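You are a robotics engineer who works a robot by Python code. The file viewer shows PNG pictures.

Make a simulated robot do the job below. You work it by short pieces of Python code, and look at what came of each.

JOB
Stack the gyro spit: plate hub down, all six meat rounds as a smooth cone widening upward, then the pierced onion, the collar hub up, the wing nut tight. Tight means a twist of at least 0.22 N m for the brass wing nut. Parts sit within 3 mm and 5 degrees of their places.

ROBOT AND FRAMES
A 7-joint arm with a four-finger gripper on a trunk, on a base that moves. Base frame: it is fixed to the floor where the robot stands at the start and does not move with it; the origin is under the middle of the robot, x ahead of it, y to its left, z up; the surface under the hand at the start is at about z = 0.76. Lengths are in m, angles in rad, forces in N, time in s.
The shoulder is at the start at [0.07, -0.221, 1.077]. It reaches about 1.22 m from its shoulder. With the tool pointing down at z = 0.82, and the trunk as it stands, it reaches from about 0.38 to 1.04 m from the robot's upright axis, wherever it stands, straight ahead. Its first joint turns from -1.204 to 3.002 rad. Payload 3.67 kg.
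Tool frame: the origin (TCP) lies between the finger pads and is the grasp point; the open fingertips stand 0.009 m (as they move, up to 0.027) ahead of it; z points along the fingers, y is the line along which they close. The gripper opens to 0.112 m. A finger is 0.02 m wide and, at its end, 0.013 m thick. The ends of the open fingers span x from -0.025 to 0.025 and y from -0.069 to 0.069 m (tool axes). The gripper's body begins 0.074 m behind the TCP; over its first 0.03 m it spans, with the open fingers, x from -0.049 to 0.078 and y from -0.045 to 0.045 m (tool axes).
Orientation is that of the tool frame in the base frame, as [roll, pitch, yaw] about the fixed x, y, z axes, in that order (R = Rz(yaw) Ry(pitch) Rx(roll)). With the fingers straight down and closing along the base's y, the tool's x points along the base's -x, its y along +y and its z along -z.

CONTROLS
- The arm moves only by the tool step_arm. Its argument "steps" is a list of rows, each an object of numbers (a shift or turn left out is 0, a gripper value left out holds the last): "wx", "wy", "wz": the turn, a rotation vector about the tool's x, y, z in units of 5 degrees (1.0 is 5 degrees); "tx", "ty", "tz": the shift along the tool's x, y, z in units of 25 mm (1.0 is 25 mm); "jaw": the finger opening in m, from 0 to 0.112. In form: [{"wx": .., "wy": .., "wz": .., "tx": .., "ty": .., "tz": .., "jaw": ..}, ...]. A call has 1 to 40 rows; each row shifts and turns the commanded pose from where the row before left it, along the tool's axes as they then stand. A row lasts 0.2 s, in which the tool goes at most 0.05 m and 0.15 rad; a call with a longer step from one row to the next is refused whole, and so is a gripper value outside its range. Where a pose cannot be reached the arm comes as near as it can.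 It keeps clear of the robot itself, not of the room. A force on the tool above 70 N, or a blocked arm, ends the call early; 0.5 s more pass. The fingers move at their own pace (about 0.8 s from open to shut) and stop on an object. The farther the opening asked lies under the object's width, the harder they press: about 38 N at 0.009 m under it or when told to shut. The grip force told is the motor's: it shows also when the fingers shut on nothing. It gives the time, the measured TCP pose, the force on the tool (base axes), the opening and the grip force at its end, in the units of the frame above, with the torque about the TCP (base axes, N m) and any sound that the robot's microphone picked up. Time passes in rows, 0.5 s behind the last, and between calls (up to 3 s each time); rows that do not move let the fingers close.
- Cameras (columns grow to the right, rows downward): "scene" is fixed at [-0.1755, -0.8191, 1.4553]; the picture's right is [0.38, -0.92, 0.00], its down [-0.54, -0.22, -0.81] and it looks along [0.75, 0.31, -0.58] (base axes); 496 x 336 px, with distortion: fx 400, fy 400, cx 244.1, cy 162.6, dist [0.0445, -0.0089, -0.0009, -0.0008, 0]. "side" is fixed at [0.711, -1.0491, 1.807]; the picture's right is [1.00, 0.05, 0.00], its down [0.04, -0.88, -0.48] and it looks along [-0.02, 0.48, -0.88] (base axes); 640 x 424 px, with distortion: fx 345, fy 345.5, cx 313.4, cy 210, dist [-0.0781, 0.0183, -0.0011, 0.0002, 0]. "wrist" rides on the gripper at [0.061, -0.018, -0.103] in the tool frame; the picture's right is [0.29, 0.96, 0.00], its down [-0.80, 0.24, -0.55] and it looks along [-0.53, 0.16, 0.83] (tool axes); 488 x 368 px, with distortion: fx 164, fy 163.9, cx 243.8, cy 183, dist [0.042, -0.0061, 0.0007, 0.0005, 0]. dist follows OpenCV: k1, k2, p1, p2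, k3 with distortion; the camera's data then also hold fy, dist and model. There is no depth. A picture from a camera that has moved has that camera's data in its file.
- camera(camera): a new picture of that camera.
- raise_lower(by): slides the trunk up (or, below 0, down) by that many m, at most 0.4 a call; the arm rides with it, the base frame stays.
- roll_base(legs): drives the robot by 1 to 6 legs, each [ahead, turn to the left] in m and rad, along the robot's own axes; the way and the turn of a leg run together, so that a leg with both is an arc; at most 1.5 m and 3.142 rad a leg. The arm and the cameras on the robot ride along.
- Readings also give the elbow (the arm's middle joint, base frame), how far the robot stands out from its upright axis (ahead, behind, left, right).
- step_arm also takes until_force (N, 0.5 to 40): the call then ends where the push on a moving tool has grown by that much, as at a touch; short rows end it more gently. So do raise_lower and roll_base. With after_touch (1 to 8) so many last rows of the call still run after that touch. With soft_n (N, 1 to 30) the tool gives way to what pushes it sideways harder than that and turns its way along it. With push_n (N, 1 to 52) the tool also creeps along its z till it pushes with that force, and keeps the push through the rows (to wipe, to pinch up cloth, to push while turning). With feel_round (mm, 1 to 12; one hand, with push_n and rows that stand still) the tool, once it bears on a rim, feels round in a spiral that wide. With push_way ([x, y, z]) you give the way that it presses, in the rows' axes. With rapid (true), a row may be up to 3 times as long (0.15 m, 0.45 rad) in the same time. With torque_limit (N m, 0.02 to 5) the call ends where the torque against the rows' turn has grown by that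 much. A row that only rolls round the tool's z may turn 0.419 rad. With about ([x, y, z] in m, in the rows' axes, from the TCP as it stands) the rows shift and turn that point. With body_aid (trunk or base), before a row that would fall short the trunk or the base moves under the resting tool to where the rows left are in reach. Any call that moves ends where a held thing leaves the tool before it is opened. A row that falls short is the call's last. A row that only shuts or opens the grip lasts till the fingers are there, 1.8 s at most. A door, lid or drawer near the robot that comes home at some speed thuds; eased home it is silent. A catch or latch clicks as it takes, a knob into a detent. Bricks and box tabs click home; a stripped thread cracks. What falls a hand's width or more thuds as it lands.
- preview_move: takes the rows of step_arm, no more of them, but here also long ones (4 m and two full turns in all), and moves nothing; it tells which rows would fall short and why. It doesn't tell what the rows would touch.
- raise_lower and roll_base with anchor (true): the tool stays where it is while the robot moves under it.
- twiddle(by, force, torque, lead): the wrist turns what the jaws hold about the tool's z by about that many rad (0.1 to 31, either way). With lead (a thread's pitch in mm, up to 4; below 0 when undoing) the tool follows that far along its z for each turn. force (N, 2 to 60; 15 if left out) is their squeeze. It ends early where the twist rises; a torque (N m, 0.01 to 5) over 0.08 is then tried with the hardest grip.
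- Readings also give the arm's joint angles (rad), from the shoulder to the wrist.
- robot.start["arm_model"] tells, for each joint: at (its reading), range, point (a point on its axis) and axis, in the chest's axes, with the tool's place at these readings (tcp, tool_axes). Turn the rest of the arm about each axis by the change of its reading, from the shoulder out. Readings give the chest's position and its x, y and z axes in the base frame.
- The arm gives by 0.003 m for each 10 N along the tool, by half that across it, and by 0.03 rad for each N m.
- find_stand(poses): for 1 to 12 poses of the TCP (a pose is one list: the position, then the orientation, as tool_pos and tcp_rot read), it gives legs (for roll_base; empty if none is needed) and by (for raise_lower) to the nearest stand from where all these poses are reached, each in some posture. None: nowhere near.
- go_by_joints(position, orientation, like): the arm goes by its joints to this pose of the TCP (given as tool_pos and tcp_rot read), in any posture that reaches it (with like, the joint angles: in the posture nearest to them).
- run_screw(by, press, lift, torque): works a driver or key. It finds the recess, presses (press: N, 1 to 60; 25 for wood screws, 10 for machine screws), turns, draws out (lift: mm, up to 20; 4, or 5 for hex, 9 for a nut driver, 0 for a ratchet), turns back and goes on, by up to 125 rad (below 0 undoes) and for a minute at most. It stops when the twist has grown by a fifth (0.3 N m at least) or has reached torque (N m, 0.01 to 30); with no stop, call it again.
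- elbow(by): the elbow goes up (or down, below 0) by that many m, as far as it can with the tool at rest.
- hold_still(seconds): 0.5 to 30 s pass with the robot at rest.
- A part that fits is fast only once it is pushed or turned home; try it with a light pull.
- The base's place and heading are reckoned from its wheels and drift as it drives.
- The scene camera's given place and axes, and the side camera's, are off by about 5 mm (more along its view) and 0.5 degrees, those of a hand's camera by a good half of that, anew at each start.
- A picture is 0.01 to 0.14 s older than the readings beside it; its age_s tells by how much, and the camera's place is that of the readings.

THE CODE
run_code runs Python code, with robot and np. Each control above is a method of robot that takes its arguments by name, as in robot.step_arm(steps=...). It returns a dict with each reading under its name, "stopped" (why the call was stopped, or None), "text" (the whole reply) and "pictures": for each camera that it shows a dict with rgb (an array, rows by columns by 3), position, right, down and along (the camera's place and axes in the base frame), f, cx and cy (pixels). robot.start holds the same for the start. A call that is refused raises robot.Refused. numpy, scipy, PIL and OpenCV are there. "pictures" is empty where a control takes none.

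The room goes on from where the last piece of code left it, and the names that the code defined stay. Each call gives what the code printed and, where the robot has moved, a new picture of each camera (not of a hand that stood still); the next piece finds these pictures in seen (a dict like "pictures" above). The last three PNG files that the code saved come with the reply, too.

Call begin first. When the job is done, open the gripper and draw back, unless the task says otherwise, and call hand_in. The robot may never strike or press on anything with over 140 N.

Request:
begin()

```text
The code runs in /workdir/runs/start0.
time_s: 0.0
tool_pos: [0.676, -0.267, 1.079]
tcp_rot: [-3.14, 0.001, -3.141]
force: [-0.1, -0.2, 0.0]
torque: [-0.01, 0.0, -0.01]
width: 0.1122
grasp_force: 0.1
joint angles: [2.817, 0.166, 0.044, 1.887, -0.211, -0.944, 0.113]
elbow: [0.2694, -0.306, 1.5493]
trunk travel left (down, up): [-0.525, 0.315]
robot x, y, heading: [0.0027, -0.0002, -0.001]
stands out: [0.734, 0.28, 0.3, 0.374]
chest position: [-0.0003, 0.0004, 1.0774]
chest axes: [[1.0, 0.0, -0.0001], [0.0, 1.0, 0.0003], [0.0001, -0.0003, 1.0]]
at 0 s; pictures: scene, wrist, side
```

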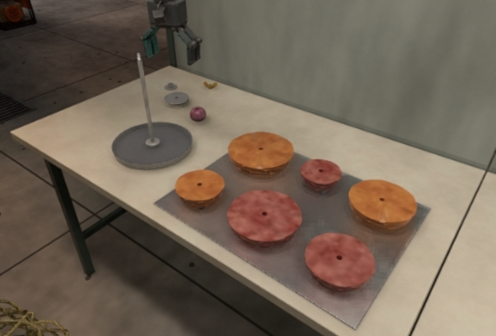

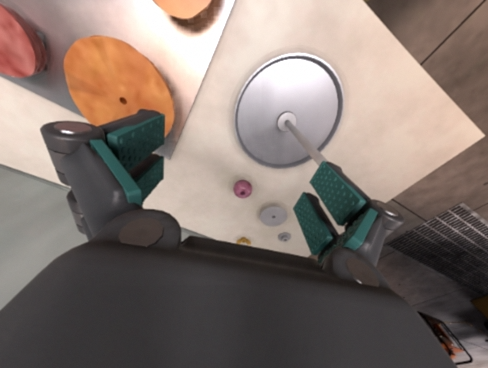

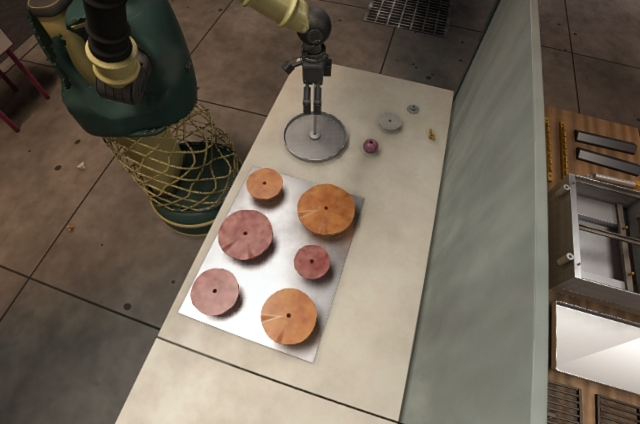

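```python
import numpy as np, cv2
from PIL import Image
s=robot.start
for k,v in s.items():
    if k not in('pictures',): print(k,v)
for k,p in s['pictures'].items():
    print(k,{a:b for a,b in p.items() if a!='rgb'})
def crop(p,box,sc,name):
    im=p['rgb'] if isinstance(p,dict) else p
    x0,y0,x1,y1=box
    c=cv2.resize(im[y0:y1,x0:x1],None,fx=sc,fy=sc,interpolation=cv2.INTER_CUBIC)
    Image.fromarray(c).save(name)
crop(s['pictures']['scene'],(90,40,290,200),5,'a.png')
crop(s['pictures']['side'],(260,70,460,200),5,'b.png')
crop(s['pictures']['scene'],(150,110,440,330),4,'c.png')
```

```text
stopped None
text time_s: 0.0
tool_pos: [0.676, -0.267, 1.079]
tcp_rot: [-3.14, 0.001, -3.141]
force: [-0.1, -0.2, 0.0]
torque: [-0.01, 0.0, -0.01]
width: 0.1122
grasp_force: 0.1
joint angles: [2.817, 0.166, 0.044, 1.887, -0.211, -0.944, 0.113]
elbow: [0.2694, -0.306, 1.5493]
trunk travel left (down, up): [-0.525, 0.315]
robot x, y, heading: [0.0027, -0.0002, -0.001]
stands out: [0.734, 0.28, 0.3, 0.374]
chest position: [-0.0003, 0.0004, 1.0774]
chest axes: [[1.0, 0.0, -0.0001], [0.0, 1.0, 0.0003], [0.0001, -0.0003, 1.0]]
time_s 0.0
tool_pos [0.676, -0.267, 1.079]
tcp_rot [-3.14, 0.001, -3.141]
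force [-0.1, -0.2, 0.0]
torque [-0.01, 0.0, -0.01]
width 0.1122
grasp_force 0.1
joint angles [2.817, 0.166, 0.044, 1.887, -0.211, -0.944, 0.113]
elbow [0.2694, -0.306, 1.5493]
trunk travel left (down, up) [-0.525, 0.315]
robot x, y, heading [0.0027, -0.0002, -0.001]
stands out [0.734, 0.28, 0.3, 0.374]
chest position [-0.0003, 0.0004, 1.0774]
chest axes [[1.0, 0.0, -0.0001], [0.0, 1.0, 0.0003], [0.0001, -0.0003, 1.0]]
arm_model {'at': [2.81731, 0.16546, 0.04311, 1.886, -0.21101, -0.9444, 0.11275], 'range': [[-1.15192, 2.96706], [-0.40143, 2.56563], [-2.56563, 2.56563], [0.03491, 2.51327], [-2.86234, 2.86234], [-2.00713, 2.00713], [-3.00197, 3.00197]], 'point': [[0.0698, -0.1358, 0.0001], [0.0698, -0.2211, 0.0002], [0.1188, -0.2467, 0.146], [0.2679, -0.305, 0.475], [0.4133, -0.2962, 0.414], [0.676, -0.2665, 0.2227], [0.6761, -0.2665, 0.1677]], 'axis': [[0.0, -1.0, 0.0003], [0.9479, -0.0001, -0.3185], [0.3141, -0.1643, 0.935], [0.0116, 0.9855, 0.1693], [0.8051, 0.0912, -0.5861], [0.1128, -0.9936, 0.0004], [0.0002, -0.0004, -1.0]], 'slides': [False, False, False, False, False, False, False], 'tcp': [0.6761, -0.2665, 0.0012], 'tool_axes': [[-1.0, -0.0004, -0.0002], [-0.0004, 1.0, -0.0004], [0.0002, -0.0004, -1.0]]}
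scene {'position': array([-0.1755, -0.8191,  1.4553]), 'right': array([ 0.383 , -0.9237,  0.    ]), 'down': array([-0.537 , -0.2227, -0.8136]), 'along': array([ 0.7516,  0.3117, -0.5814]), 'f': 400.0, 'cx': 244.1, 'cy': 162.6, 'fy': 400.0, 'dist': array([ 0.0445, -0.0089, -0.0009, -0.0008,  0.    ]), 'model': 'radial', 'age_s': 0.024}
wrist {'position': array([ 0.6161, -0.2858,  1.1805]), 'right': array([-2.871e-01,  9.579e-01,  5.000e-04]), 'down': array([0.7981, 0.239 , 0.5531]), 'along': array([ 0.5297,  0.1593, -0.8331]), 'f': 164.0, 'cx': 243.8, 'cy': 183.0, 'fy': 163.9, 'dist': array([ 0.042 , -0.0061,  0.0007,  0.0005,  0.    ]), 'model': 'radial', 'age_s': 0.035}
side {'position': array([ 0.711 , -1.0491,  1.807 ]), 'right': array([0.9989, 0.0466, 0.    ]), 'down': array([ 0.0408, -0.8752, -0.4821]), 'along': array([-0.0225,  0.4816, -0.8761]), 'f': 345.0, 'cx': 313.4, 'cy': 210.0, 'fy': 345.5, 'dist': array([-0.0781,  0.0183, -0.0011,  0.0002,  0.    ]), 'model': 'radial', 'age_s': 0.027}
at 0 s; pictures: a.png, b.png, c.png
```

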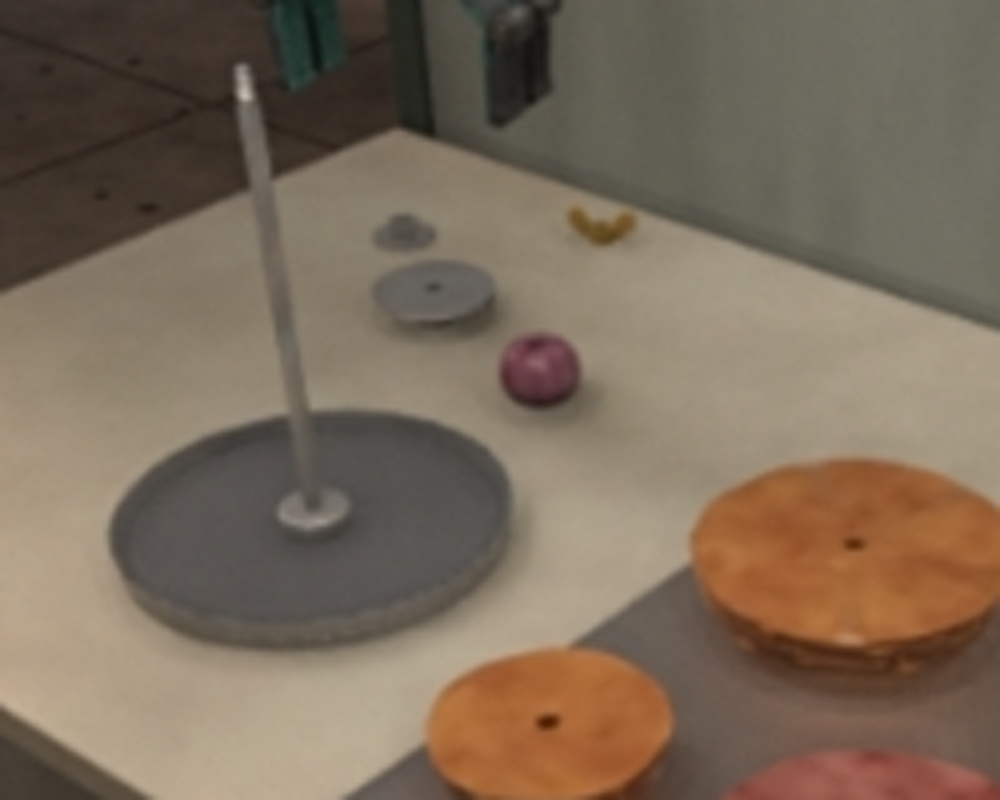

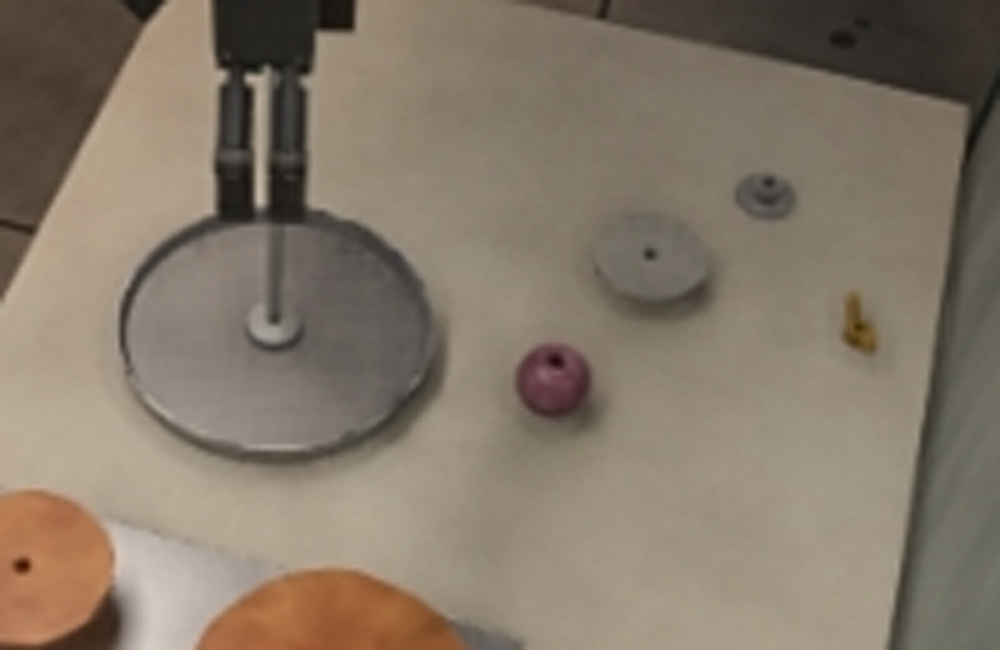

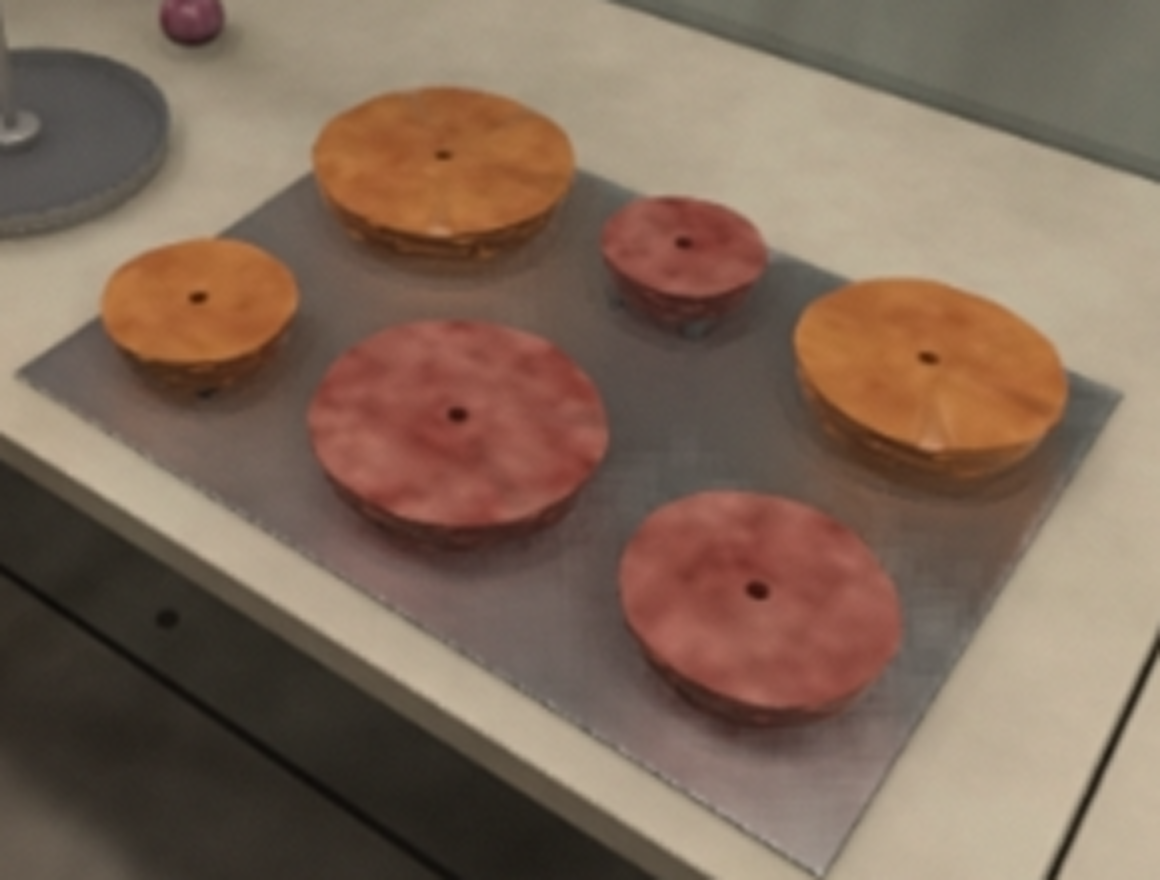

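```python
from scipy.spatial.transform import Rotation as Rot
def K_of(p): return np.array([[p['f'],0,p['cx']],[0,p.get('fy',p['f']),p['cy']],[0,0,1.]])
def Rc(p):
    M=np.array([p['right'],p['down'],p['along']],float)
    u,_,vt=np.linalg.svd(M); return u@vt
def ray(p,uv):
    n=cv2.undistortPointsIter(np.array([[uv]],float),K_of(p),np.array(p['dist'],float),None,None,(3,50,1e-9))[0,0]
    d=Rc(p).T@np.array([n[0],n[1],1.]); return np.array(p['position'],float),d/np.linalg.norm(d)
def proj(p,X):
    X=np.atleast_2d(np.array(X,float)); Xc=(X-p['position'])@Rc(p).T
    uv,_=cv2.projectPoints(Xc,np.zeros(3),np.zeros(3),K_of(p),np.array(p['dist'],float)); return uv[:,0,:]
def onz(p,uv,z):
    o,d=ray(p,uv); return o+d*(z-o[2])/d[2]
def tri(obs):
    A=np.zeros((3,3));b=np.zeros(3);rs=[]
    for p,uv in obs:
        o,d=ray(p,uv);M=np.eye(3)-np.outer(d,d);A+=M;b+=M@o;rs.append((o,M))
    X=np.linalg.solve(A,b); return X,[round(float(np.linalg.norm(M@(X-o))),4) for o,M in rs]
np.set_printoptions(precision=4,suppress=True,linewidth=150)
P0=s['pictures'];sc,sd,wr=P0['scene'],P0['side'],P0['wrist']
def A(x,y):return (90+(x+.5)/5-.5,40+(y+.5)/5-.5)
def B(x,y):return (260+(x+.5)/5-.5,70+(y+.5)/5-.5)
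def C(x,y):return (150+(x+.5)/4-.5,110+(y+.5)/4-.5)
pts={'plate':(A(433,288),B(650,254)),'onion':(A(537,342),B(556,359)),'collar':(A(403,217),B(769,182)),'nut':(A(601,228),B(858,330)),'base':(A(313,505),B(273,322)),
'o_s':(C(198,297),(264.5,183)),'o_l':(C(443,155),(326,208)),'r_s':(C(684,243),(312,261)),'o_m':(C(928,357),(289,315.5)),'r_l':(C(458,414),(245,233.5)),'r_m':(C(757,590),(215,291)),
'tray1':(C(18,374),(252,166)),'tray2':(C(1122,396),(314,362)),'tray3':(C(822,876),(178,313))}
for k,(a,b) in pts.items(): print(k,*tri([(sc,a),(sd,b)]))
print('tip',tri([(sc,A(243,66)),(wr,(400,235))]))
crop(sd,(170,150,380,370),4,'a.png')
crop(wr,(200,30,400,270),4,'b.png')
crop(wr,(0,0,240,180),4,'c.png')
```

```text
plate [ 0.9668 -0.0751  0.7932] [0.0, 0.0]
onion [ 0.8842 -0.2064  0.8161] [0.0005, 0.0005]
collar [1.0711 0.0131 0.7903] [0.0, 0.0]
nut [ 1.1284 -0.1326  0.7818] [0.0012, 0.0012]
base [ 0.6727 -0.1643  0.7983] [0.0004, 0.0004]
o_s [ 0.5141 -0.4101  0.8217] [0.0003, 0.0003]
o_l [ 0.7266 -0.4965  0.8209] [0.0011, 0.0011]
r_s [ 0.6898 -0.6812  0.8202] [0.0012, 0.0012]
o_m [ 0.6332 -0.8455  0.8196] [0.0025, 0.0025]
r_l [ 0.4743 -0.6009  0.8223] [0.0013, 0.0013]
r_m [ 0.4115 -0.7874  0.8204] [0.0022, 0.0022]
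tray1 [ 0.4504 -0.3102  0.7765] [0.001, 0.001]
tray2 [ 0.7088 -0.9625  0.7672] [0.0007, 0.0007]
tray3 [ 0.2972 -0.8474  0.7732] [0.003, 0.003]
tip (array([ 0.6825, -0.1491,  1.0812]), [0.0153, 0.0153])
at 0 s; pictures: a.png, b.png, c.png
```

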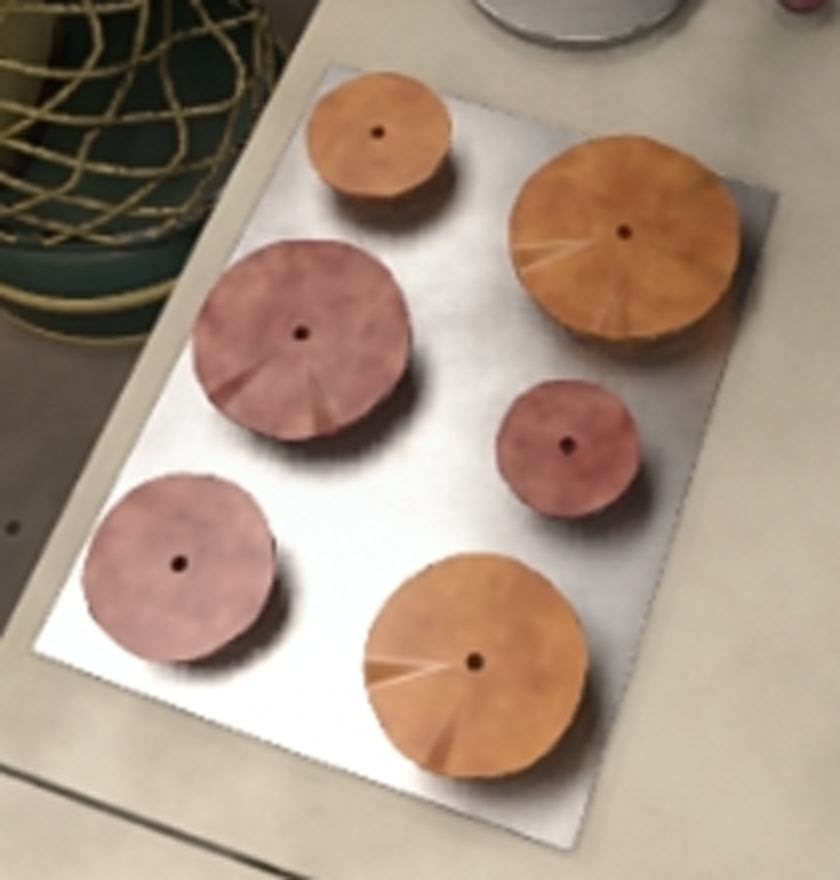

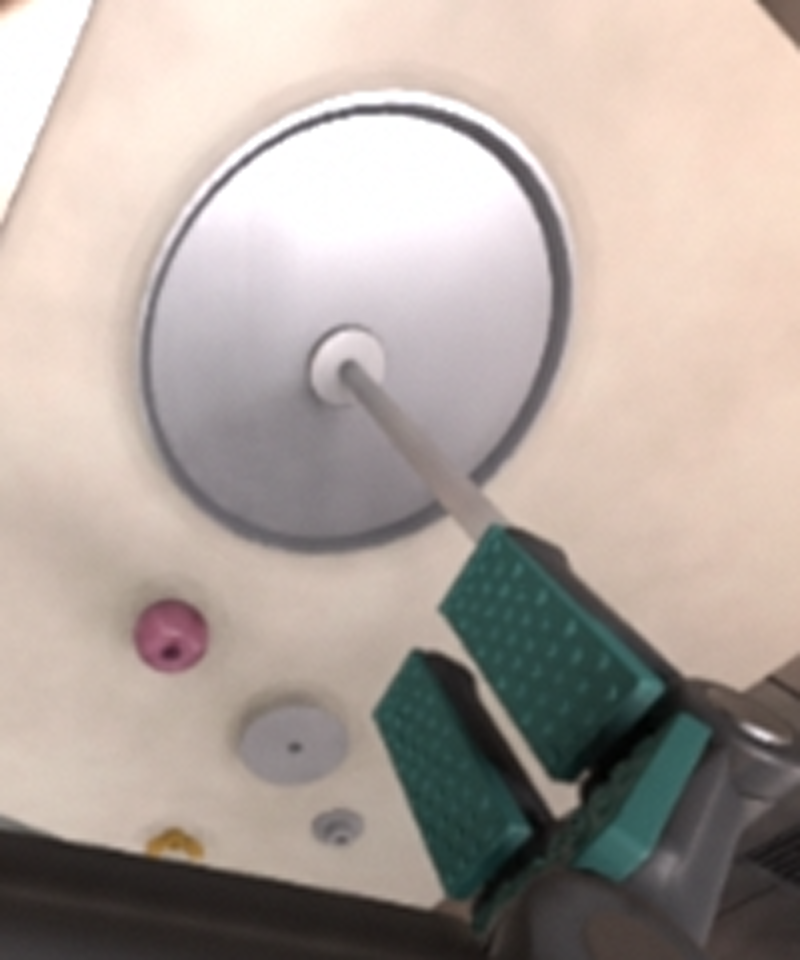

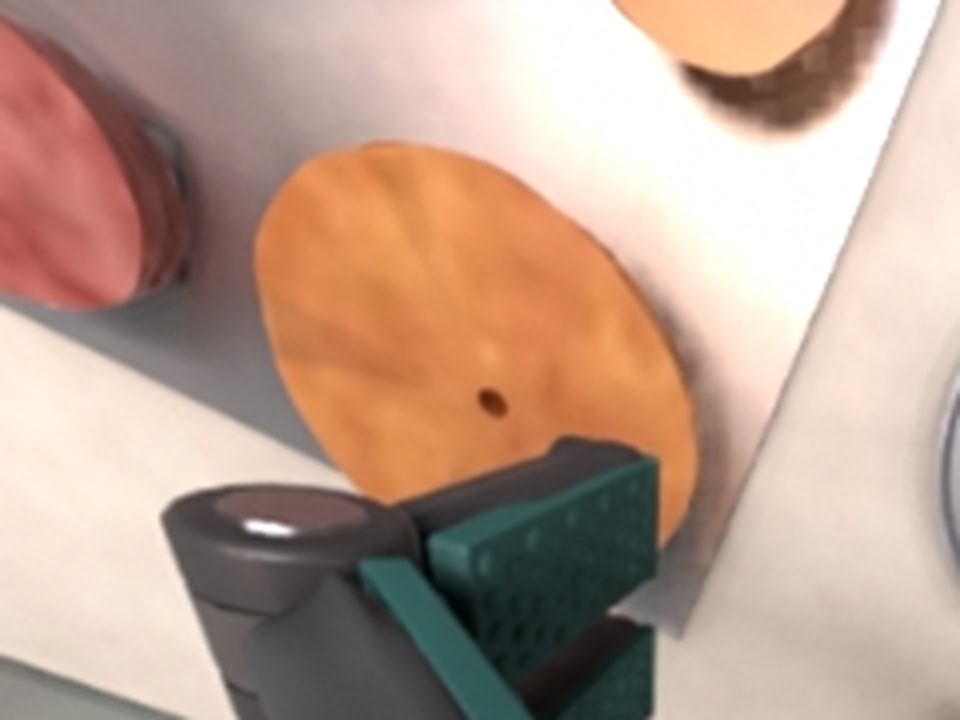

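```python
rounds={k:tri([(sc,a),(sd,b)])[0] for k,(a,b) in pts.items() if k[1]=='_'}
def outline(p,X,z,thr=None):
    im=p['rgb'].astype(np.float32)
    out=[]
    for a in np.linspace(0,2*np.pi,72,endpoint=False):
        r=np.arange(0.02,0.125,0.0005)
        Pw=np.c_[X[0]+r*np.cos(a),X[1]+r*np.sin(a),np.full(len(r),z)]
        uv=proj(p,Pw).astype(np.float32)
        v=cv2.remap(im,uv[None,:,0],uv[None,:,1],cv2.INTER_LINEAR)[0]
        sat=(v[:,0]-0.5*(v[:,1]+v[:,2]))
        ref=np.median(sat[10:40]); i=np.argmax(sat<ref*0.55)
        out.append(r[i])
    return np.array(out)
for k,X in rounds.items():
    X=onz(sd,pts[k][1],0.821)
    o=outline(sd,X,0.821); d=o[:36]+o[36:]
    print(k,X,np.median(d).round(4),d.min().round(4),d.max().round(4))
for uv in [(120,328),(436,328),(278,455)]: print(onz(sd,B(*uv),0.785))
for uv in [(594,258),(711,258)]: print(onz(sd,B(*uv),0.793))
for uv in [(516,380),(592,380)]: print(onz(sd,B(*uv),0.79))
for uv in [(736,196),(796,196)]: print(onz(sd,B(*uv),0.775))
o,d=ray(sc,A(243,64)); t=(0.6727-o[0])/d[0]; print(o+t*d)
for uv in [(338,65),(454,91),(401,420),(160,338),(115,423)]: print(onz(sd,uv,0.768))
```

```text
o_s [ 0.514  -0.4099  0.821 ] 0.129 0.1255 0.1345
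o_l [ 0.7265 -0.4977  0.821 ] 0.192 0.189 0.1975
r_s [ 0.6897 -0.6829  0.821 ] 0.111 0.109 0.1135
o_m [ 0.6329 -0.8483  0.821 ] 0.1575 0.156 0.1595
r_l [ 0.474  -0.6017  0.821 ] 0.1763 0.173 0.1805
r_m [ 0.4114 -0.7898  0.821 ] 0.143 0.1395 0.146
[ 0.5547 -0.1645  0.785 ]
[ 0.7981 -0.1531  0.785 ]
[ 0.6817 -0.2804  0.785 ]
[ 0.9222 -0.0816  0.793 ]
[ 1.0152 -0.0763  0.793 ]
[ 0.8578 -0.2054  0.79  ]
[ 0.9153 -0.2025  0.79  ]
[1.0473 0.0112 0.775 ]
[1.0975 0.0144 0.775 ]
[ 0.6727 -0.1649  1.0737]
[0.761  0.2772 0.768 ]
[1.2679 0.1394 0.768 ]
[ 0.9449 -1.0994  0.768 ]
[ 0.2569 -0.9246  0.768 ]
[ 0.1854 -1.151   0.768 ]
at 0 s; pictures: none, as the robot has not moved
```

```python
import time
ST={'r':s}
def Rof(r): return Rot.from_euler('xyz',r['tcp_rot']).as_matrix()
CMD={'p':np.array(s['tool_pos'],float),'R':Rof(s)}
def show(r,full=False):
    print('t',r['time_s'],'pos',r['tool_pos'],'rot',r['tcp_rot'],'F',r['force'],'T',r['torque'],'w',r['width'],'gf',r['grasp_force'],'stop',r['stopped'])
    known=('time_s','tool_pos','tcp_rot','force','torque','width','grasp_force','joint angles','elbow','trunk travel','robot x','stands out','chest')
    for l in r['text'].split('\n'):
        if full or not l.startswith(known): print('   |',l)
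def sync(r=None):
    r=r or ST['r']; CMD['p']=np.array(r['tool_pos'],float);CMD['R']=Rof(r)
def mkrows(p0,R0,p1,R1,v=0.03,w=0.1,jaw=None,n=None):
    rv=Rot.from_matrix(R0.T@R1).as_rotvec(); d=np.array(p1,float)-p0
    n=n or max(1,int(np.ceil(max(np.linalg.norm(d)/v,np.linalg.norm(rv)/w)-1e-9)))
    rows=[];R=R0.copy();dR=Rot.from_rotvec(rv/n).as_matrix()
    for i in range(n):
        t=R.T@(d/n)/0.025;ww=rv/n/np.radians(5)
        row=dict(tx=float(t[0]),ty=float(t[1]),tz=float(t[2]),wx=float(ww[0]),wy=float(ww[1]),wz=float(ww[2]))
        if jaw is not None: row['jaw']=float(jaw)
        rows.append(row);R=R@dR
    return rows
def go(p=None,R=None,v=0.03,w=0.1,jaw=None,quiet=False,tail=0,**kw):
    p=CMD['p'].copy() if p is None else np.array(p,float); R=CMD['R'].copy() if R is None else R
    rows=mkrows(CMD['p'],CMD['R'],p,R,v,w,jaw)+[{'tx':0.}]*tail
    for i in range(0,len(rows),40):
        r=robot.step_arm(steps=rows[i:i+40],**kw);ST['r']=r
        if r['stopped']: break
    if r['stopped']: sync(r)
    else: CMD['p']=p;CMD['R']=R
    if not quiet or r['stopped']:
        show(r); print('   err mm',((np.array(r['tool_pos'])-p)*1000).round(1),'deg',np.degrees(Rot.from_matrix(Rof(r)@R.T).as_rotvec()).round(2))
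    return r
def prev(p,R):
    r=robot.preview_move(steps=mkrows(CMD['p'],CMD['R'],p,R,0.045,0.14)); print(r['text']); return r
def Rz(a): return Rot.from_euler('z',a,degrees=True).as_matrix()
Rdown=np.diag([-1.,1,-1])
r=go([0.62,-0.45,1.05],Rdown)
show(r,True); print(r.keys()); print(r['pictures'].keys())
```

```text
t 1.9 pos [0.6188, -0.4515, 1.0496] rot [3.138, -0.001, -3.14] F [-0.1, 0.5, 0.5] T [-0.01, 0.02, -0.03] w 0.1122 gf 0.1 stop None
   | joints allow a turn about the tool's z of: [2.793, -3.491]
   err mm [-1.2 -1.5 -0.4] deg [0.21 0.06 0.09]
t 1.9 pos [0.6188, -0.4515, 1.0496] rot [3.138, -0.001, -3.14] F [-0.1, 0.5, 0.5] T [-0.01, 0.02, -0.03] w 0.1122 gf 0.1 stop None
   | time_s: 1.9
   | tool_pos: [0.6188, -0.4515, 1.0496]
   | tcp_rot: [3.138, -0.001, -3.14]
   | force: [-0.1, 0.5, 0.5]
   | torque: [-0.01, 0.02, -0.03]
   | width: 0.1122
   | grasp_force: 0.1
   | joint angles: [2.901, 0.361, -0.209, 1.944, -0.368, -0.908, -0.07]
   | elbow: [0.2186, -0.4136, 1.5394]
   | joints allow a turn about the tool's z of: [2.793, -3.491]
   | trunk travel left (down, up): [-0.525, 0.315]
   | robot x, y, heading: [0.0027, -0.0002, -0.001]
   | stands out: [0.675, 0.28, 0.3, 0.53]
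   | chest position: [-0.0002, 0.0005, 1.0775]
   | chest axes: [[1.0, 0.0002, -0.0002], [-0.0002, 1.0, 0.0002], [0.0002, -0.0002, 1.0]]
dict_keys(['stopped', 'text', 'time_s', 'tool_pos', 'tcp_rot', 'force', 'torque', 'width', 'grasp_force', 'joint angles', 'elbow', "joints allow a turn about the tool's z of", 'trunk travel left (down, up)', 'robot x, y, heading', 'stands out', 'chest position', 'chest axes', 'pictures'])
dict_keys([])
at 2 s; pictures: scene, wrist, side
```

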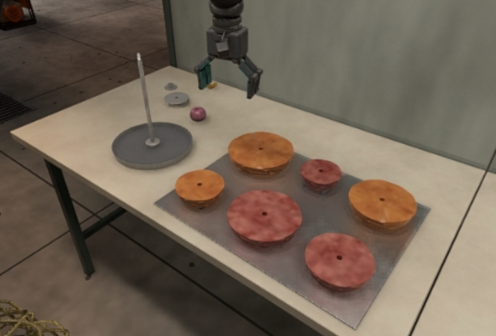

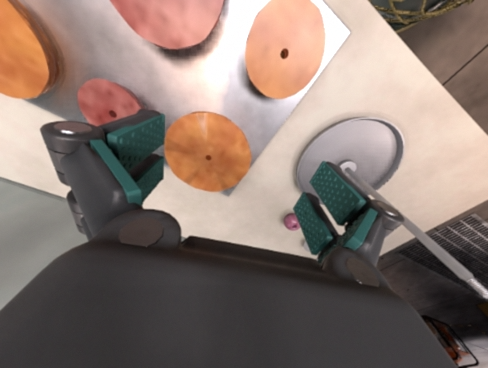

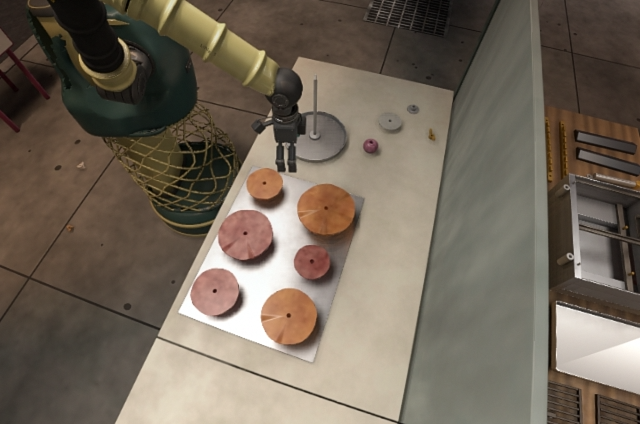

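```python
LOG=[]  # stored pictures with the readings
def keep(tag,pics=None):
    pics=pics or seen
    LOG.append((tag,{k:v for k,v in pics.items()},ST['r']))
keep('p1')
sd1,sc1,wr1=seen['side'],seen['scene'],seen['wrist']
for uv in [(299,58),(454,91),(401,420),(160,338),(115,423)]: print(onz(sd1,uv,0.768))
crop(sd1,(230,40,370,190),6,'a.png')
crop(sc1,(120,0,290,170),5,'b.png')
crop(wr1,(280,100,488,320),4,'c.png')
```

```text
[0.5805 0.318  0.768 ]
[1.2679 0.1394 0.768 ]
[ 0.9449 -1.0994  0.768 ]
[ 0.2569 -0.9246  0.768 ]
[ 0.1854 -1.151   0.768 ]
at 2 s; pictures: a.png, b.png, c.png
```

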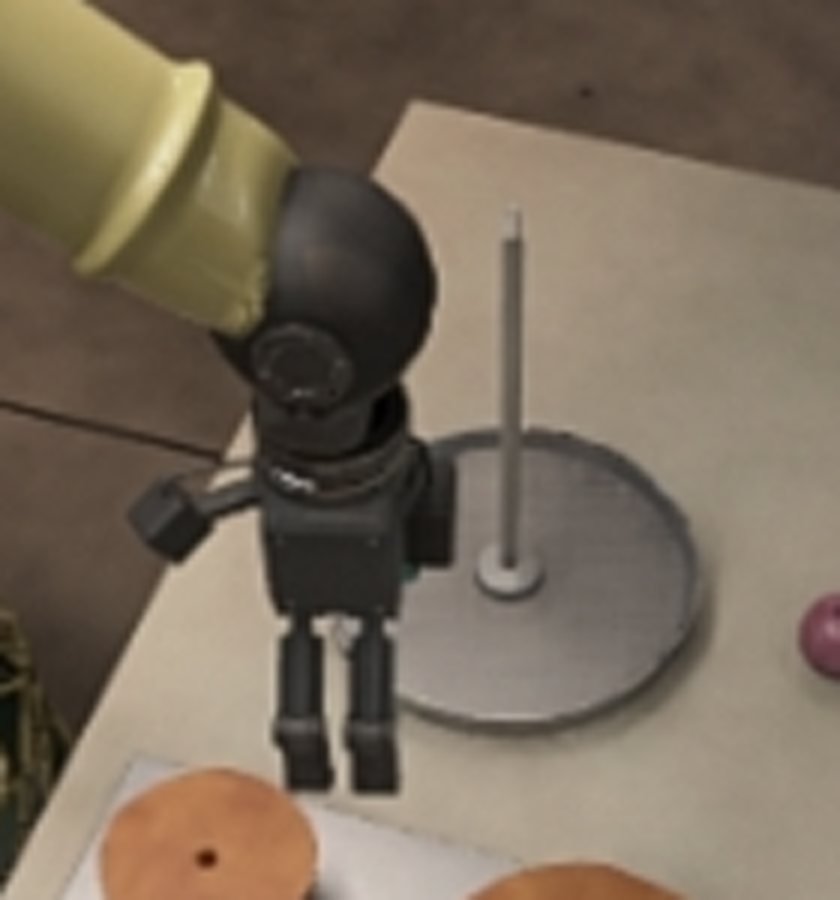

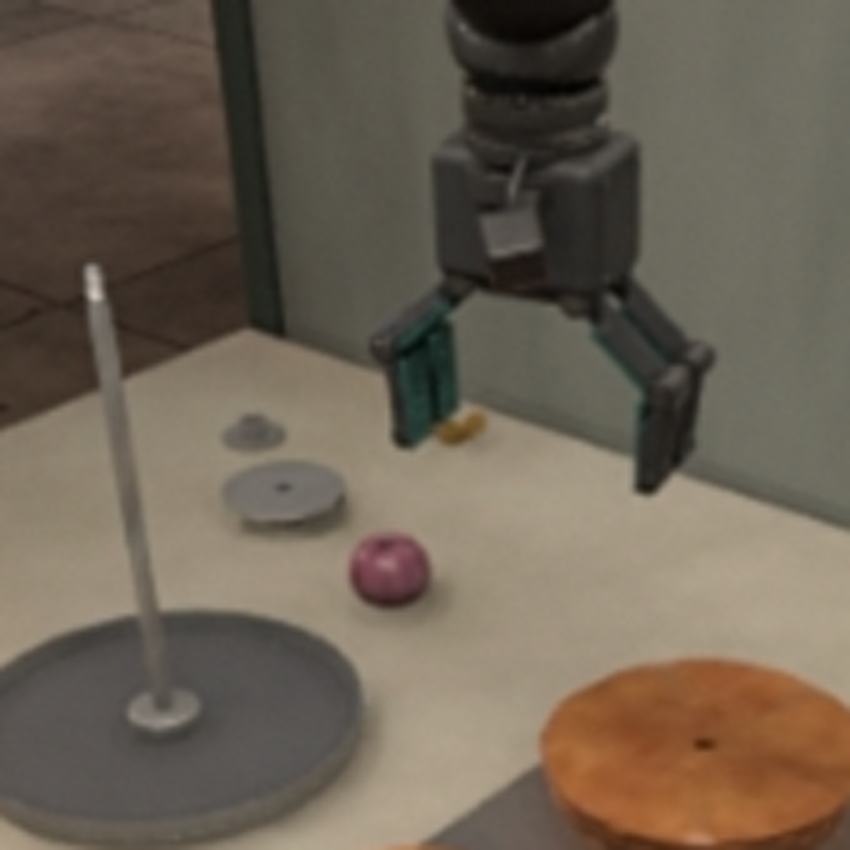

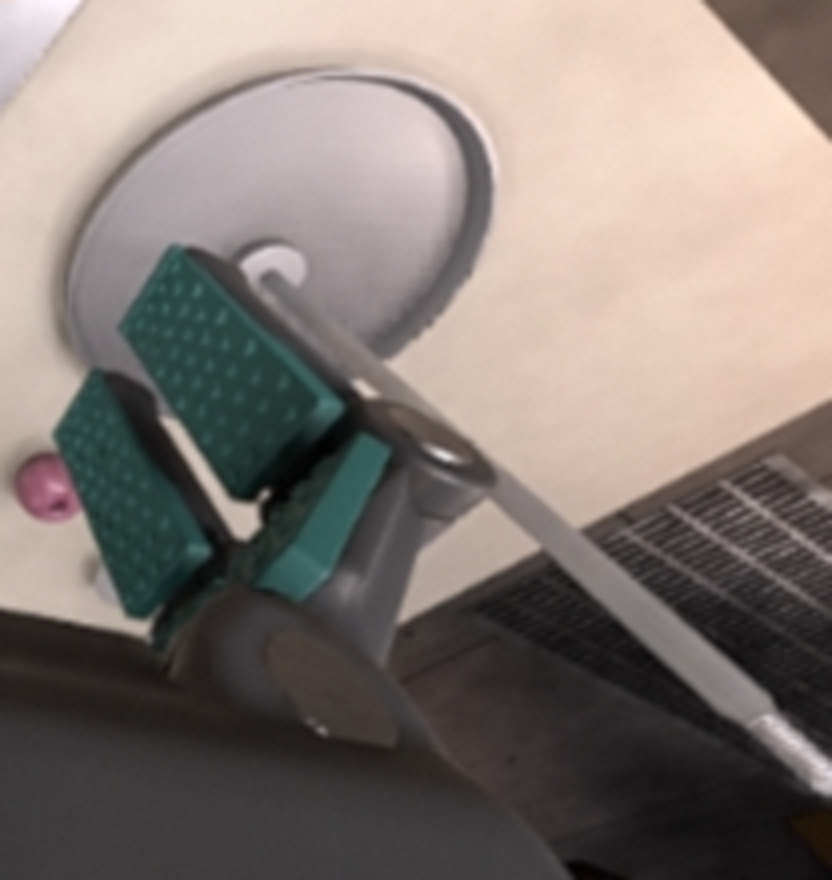

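```python
AZ=-15.05
U=np.array([np.cos(np.radians(AZ)),np.sin(np.radians(AZ)),0]);V=np.array([-U[1],U[0],0]);Z=np.array([0,0,1.])
def W(u,v,z): return U*u+V*v+Z*z
def T(p): p=np.array(p);return np.array([p@U,p@V,p[2]])
def Rt(az,tilt,roll):
    """az: heading of the fingers in table frame (deg), tilt below horizontal, roll 0: camera on top (x up); +90: y down ; -90: y up; 180: camera below"""
    a=np.radians(az+AZ);t=np.radians(tilt)
    z=np.array([np.cos(a)*np.cos(t),np.sin(a)*np.cos(t),-np.sin(t)])
    x=np.array([np.cos(a)*np.sin(t),np.sin(a)*np.sin(t),np.cos(t)])
    y=np.cross(z,x)
    return np.c_[x,y,z]@Rz(roll)
print(Rt(0,0,90),Rt(15.05,90,180))
for k,X in rounds.items(): print(k,T(X))
prev(W(0.42,-0.40,0.95),Rt(0,0,90))
prev(W(0.42,-0.40,0.95),Rt(0,0,-90))
prev(W(0.42,-0.50,0.82),Rt(0,0,90))
```

```text
[[-0.2597 -0.      0.9657]
 [-0.9657 -0.     -0.2597]
 [ 0.     -1.      0.    ]] [[-1. -0.  0.]
 [-0.  1.  0.]
 [-0. -0. -1.]]
o_s [ 0.6029 -0.2625  0.8217]
o_l [ 0.8306 -0.2908  0.8209]
r_s [ 0.843  -0.4788  0.8202]
o_m [ 0.831  -0.652   0.8196]
r_l [ 0.6141 -0.4571  0.8223]
r_m [ 0.6018 -0.6536  0.8204]
would fall short: row 6, 7, 8, 9, 10, 11, 12, 13, 14 (row 6: joint 1, 4 at its end (1 is at the shoulder); short by 0.015 m and 0.087 rad; the last pose is in reach with the trunk moved by 0.2 m; with body_aid the robot looks for a place from which the rows are in reach)
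would fall short: row 9, 10, 11, 12, 13, 14, 15, 16, 17 (row 9: joint 1, 4 at its end (1 is at the shoulder); short by 0.009 m and 0.052 rad; the last pose is in reach with the trunk moved by 0.2 m; with body_aid the robot looks for a place from which the rows are in reach)
would fall short: row 6, 7, 8, 9, 10, 11, 12, 13, 14 (row 6: joint 4 at its end (1 is at the shoulder); short by 0.022 m and 0.087 rad; another posture of the arm reaches the last pose; with body_aid the robot looks for a place from which the rows are in reach)
at 2 s; pictures: scene, wrist, side
```

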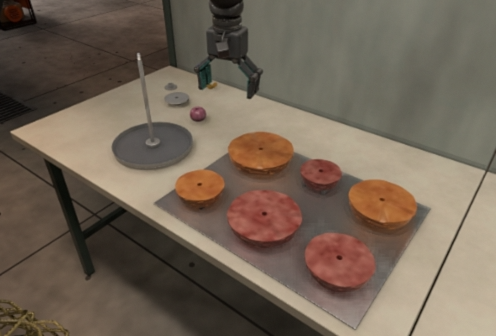

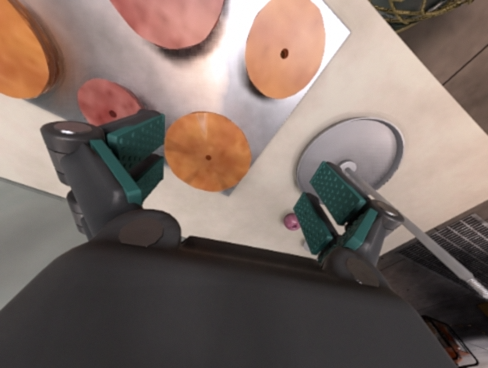

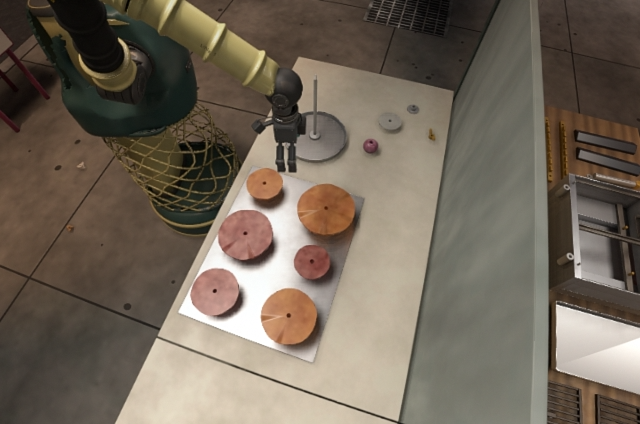

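```python
AM=s['arm_model']
def fk(q,chest=None):
    Rr=np.eye(3);t=np.zeros(3);pts_=[]
    for i in range(7):
        a=np.array(AM['axis'][i]);a=a/np.linalg.norm(a);c=np.array(AM['point'][i])
        pts_.append(Rr@c+t)
        Ri=Rot.from_rotvec(a*(q[i]-AM['at'][i])).as_matrix()
        t=Rr@(c-Ri@c)+t;Rr=Rr@Ri
    p=Rr@np.array(AM['tcp'])+t;R=Rr@np.array(AM['tool_axes']).T
    P=np.array(pts_+[p])
    if chest is not None:
        cp,ca=chest;ca=np.array(ca).T;P=P@ca.T+np.array(cp);R=ca@R
    return P,R
def fkr(r=None):
    r=r or ST['r'];return fk(r['joint angles'],(r['chest position'],r['chest axes']))
print(fkr())
r=robot.raise_lower(by=0.15);ST['r']=r;show(r);sync(r)
go([0.85,-0.35,1.15],Rdown)
go([0.93,-0.2,0.97],Rdown)
print(fkr()[0])
```

```text
(array([[ 0.0696, -0.1353,  1.0776],
       [ 0.0696, -0.2206,  1.0776],
       [ 0.1044, -0.2756,  1.2193],
       [ 0.2197, -0.4112,  1.539 ],
       [ 0.3607, -0.4338,  1.4715],
       [ 0.6175, -0.4508,  1.2709],
       [ 0.6177, -0.4507,  1.2159],
       [ 0.6178, -0.4503,  1.0494]]), array([[-1.    , -0.0023,  0.0009],
       [-0.0023,  1.    ,  0.0023],
       [-0.0009,  0.0023, -1.    ]]))
t 4.2 pos [0.6173, -0.4515, 1.1976] rot [3.14, -0.001, 3.141] F [0.6, 0.3, 0.2] T [0.0, 0.01, -0.02] w 0.1122 gf 0.1 stop None
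t 6.6 pos [0.8499, -0.3501, 1.1513] rot [3.142, 0.0, 3.141] F [-0.1, -0.4, 0.1] T [-0.02, -0.01, -0.02] w 0.1122 gf 0.2 stop None
   | joints allow a turn about the tool's z of: [3.665, -3.491]
   err mm [-0.1 -0.1  1.3] deg [-0.02  0.   -0.03]
t 8.9 pos [0.9321, -0.1969, 0.971] rot [3.142, -0.002, 3.141] F [0.4, 0.2, -0.6] T [0.0, -0.02, -0.03] w 0.1122 gf 0.0 stop None
   | joints allow a turn about the tool's z of: [3.316, -3.491]
   err mm [2.1 3.1 1. ] deg [-0.02  0.11 -0.03]
[[ 0.07   -0.1374  1.2265]
 [ 0.07   -0.2227  1.2265]
 [ 0.2039 -0.23    1.3061]
 [ 0.5353 -0.2426  1.4607]
 [ 0.678  -0.2306  1.3943]
 [ 0.9326 -0.1983  1.1927]
 [ 0.9325 -0.1984  1.1377]
 [ 0.932  -0.1987  0.9712]]
at 9 s; pictures: scene, wrist, side
```

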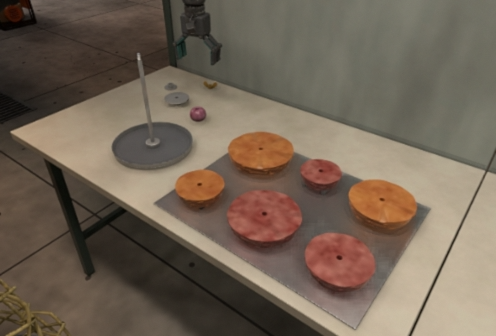

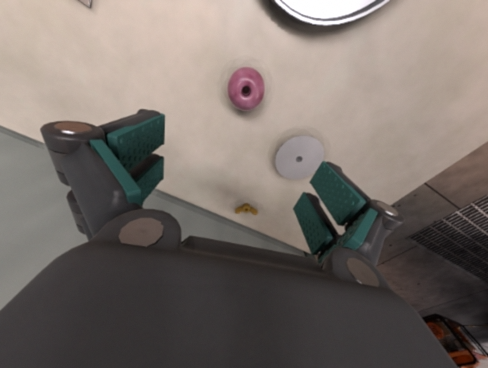

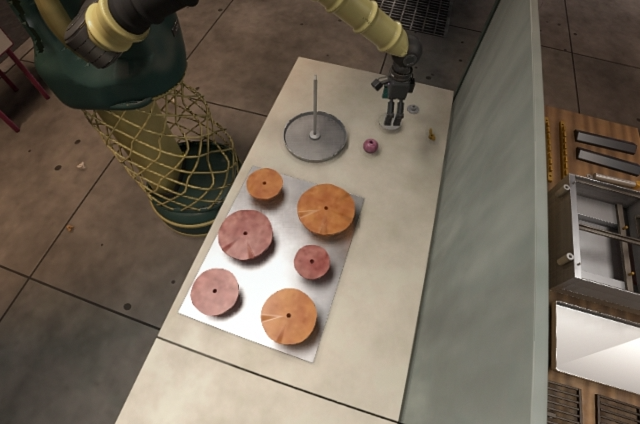

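```python
keep('p2')
go();go()
def snap(tag,cams=('wrist',)):
    d={}
    for c in cams:
        r=robot.camera(camera=c); d[c]=r['pictures'][c]
    LOG.append((tag,d,ST['r'])); return d
d=snap('p2b'); print(robot.camera(camera='wrist')['text'])
go([0.99,-0.06,0.87],Rdown,tail=2)
d1=snap('plate_top')
crop(d1['wrist'],(0,0,488,368),2.5,'a.png')
go([0.97,-0.02,0.86],Rt(35,50,180),tail=2)
d2=snap('plate_tilt')
crop(d2['wrist'],(0,0,488,368),2.5,'b.png')
print(fkr()[0])
```

```text
t 9.4 pos [0.932, -0.1967, 0.9715] rot [3.142, 0.0, 3.141] F [0.0, 0.4, -0.4] T [0.02, -0.02, 0.01] w 0.1122 gf 0.1 stop None
   | mean force: [-0.13, -0.34, 0.13]
   | joints allow a turn about the tool's z of: [3.316, -3.491]
   err mm [2.  3.3 1.5] deg [-0.02  0.   -0.03]
t 9.6 pos [0.9322, -0.1968, 0.9712] rot [3.142, 0.0, 3.141] F [0.2, -0.1, -0.1] T [0.04, 0.01, 0.0] w 0.1122 gf 0.0 stop None
   | mean force: [-0.29, 0.39, -0.25]
   | joints allow a turn about the tool's z of: [3.316, -3.491]
   err mm [2.2 3.2 1.2] deg [-0.02  0.   -0.03]
taken
t 11.6 pos [0.9916, -0.0579, 0.8703] rot [3.142, 0.0, 3.141] F [-0.1, 0.4, -0.2] T [0.03, -0.01, 0.0] w 0.1122 gf 0.1 stop None
   | mean force: [0.22, 0.25, -0.24]
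   | joints allow a turn about the tool's z of: [3.142, -3.491]
   err mm [1.6 2.1 0.3] deg [-0.02  0.   -0.03]
t 13.8 pos [0.9711, -0.0182, 0.8606] rot [3.14, 0.699, -2.794] F [-0.2, -0.2, 0.2] T [0.01, -0.01, -0.01] w 0.1122 gf 0.0 stop None
   | mean force: [0.61, -0.21, 0.22]
   | joints allow a turn about the tool's z of: [5.934, -4.189]
   err mm [1.1 1.8 0.6] deg [ 0.08 -0.02  0.02]
[[ 0.0684 -0.1357  1.2279]
 [ 0.0685 -0.221   1.2279]
 [ 0.2095 -0.2034  1.2921]
 [ 0.553  -0.1562  1.4089]
 [ 0.6644 -0.1252  1.3014]
 [ 0.8363 -0.066   1.0304]
 [ 0.8697 -0.0539  0.9883]
 [ 0.9703 -0.0174  0.8608]]
at 14 s; pictures: scene, wrist, side, a.png, b.png
```

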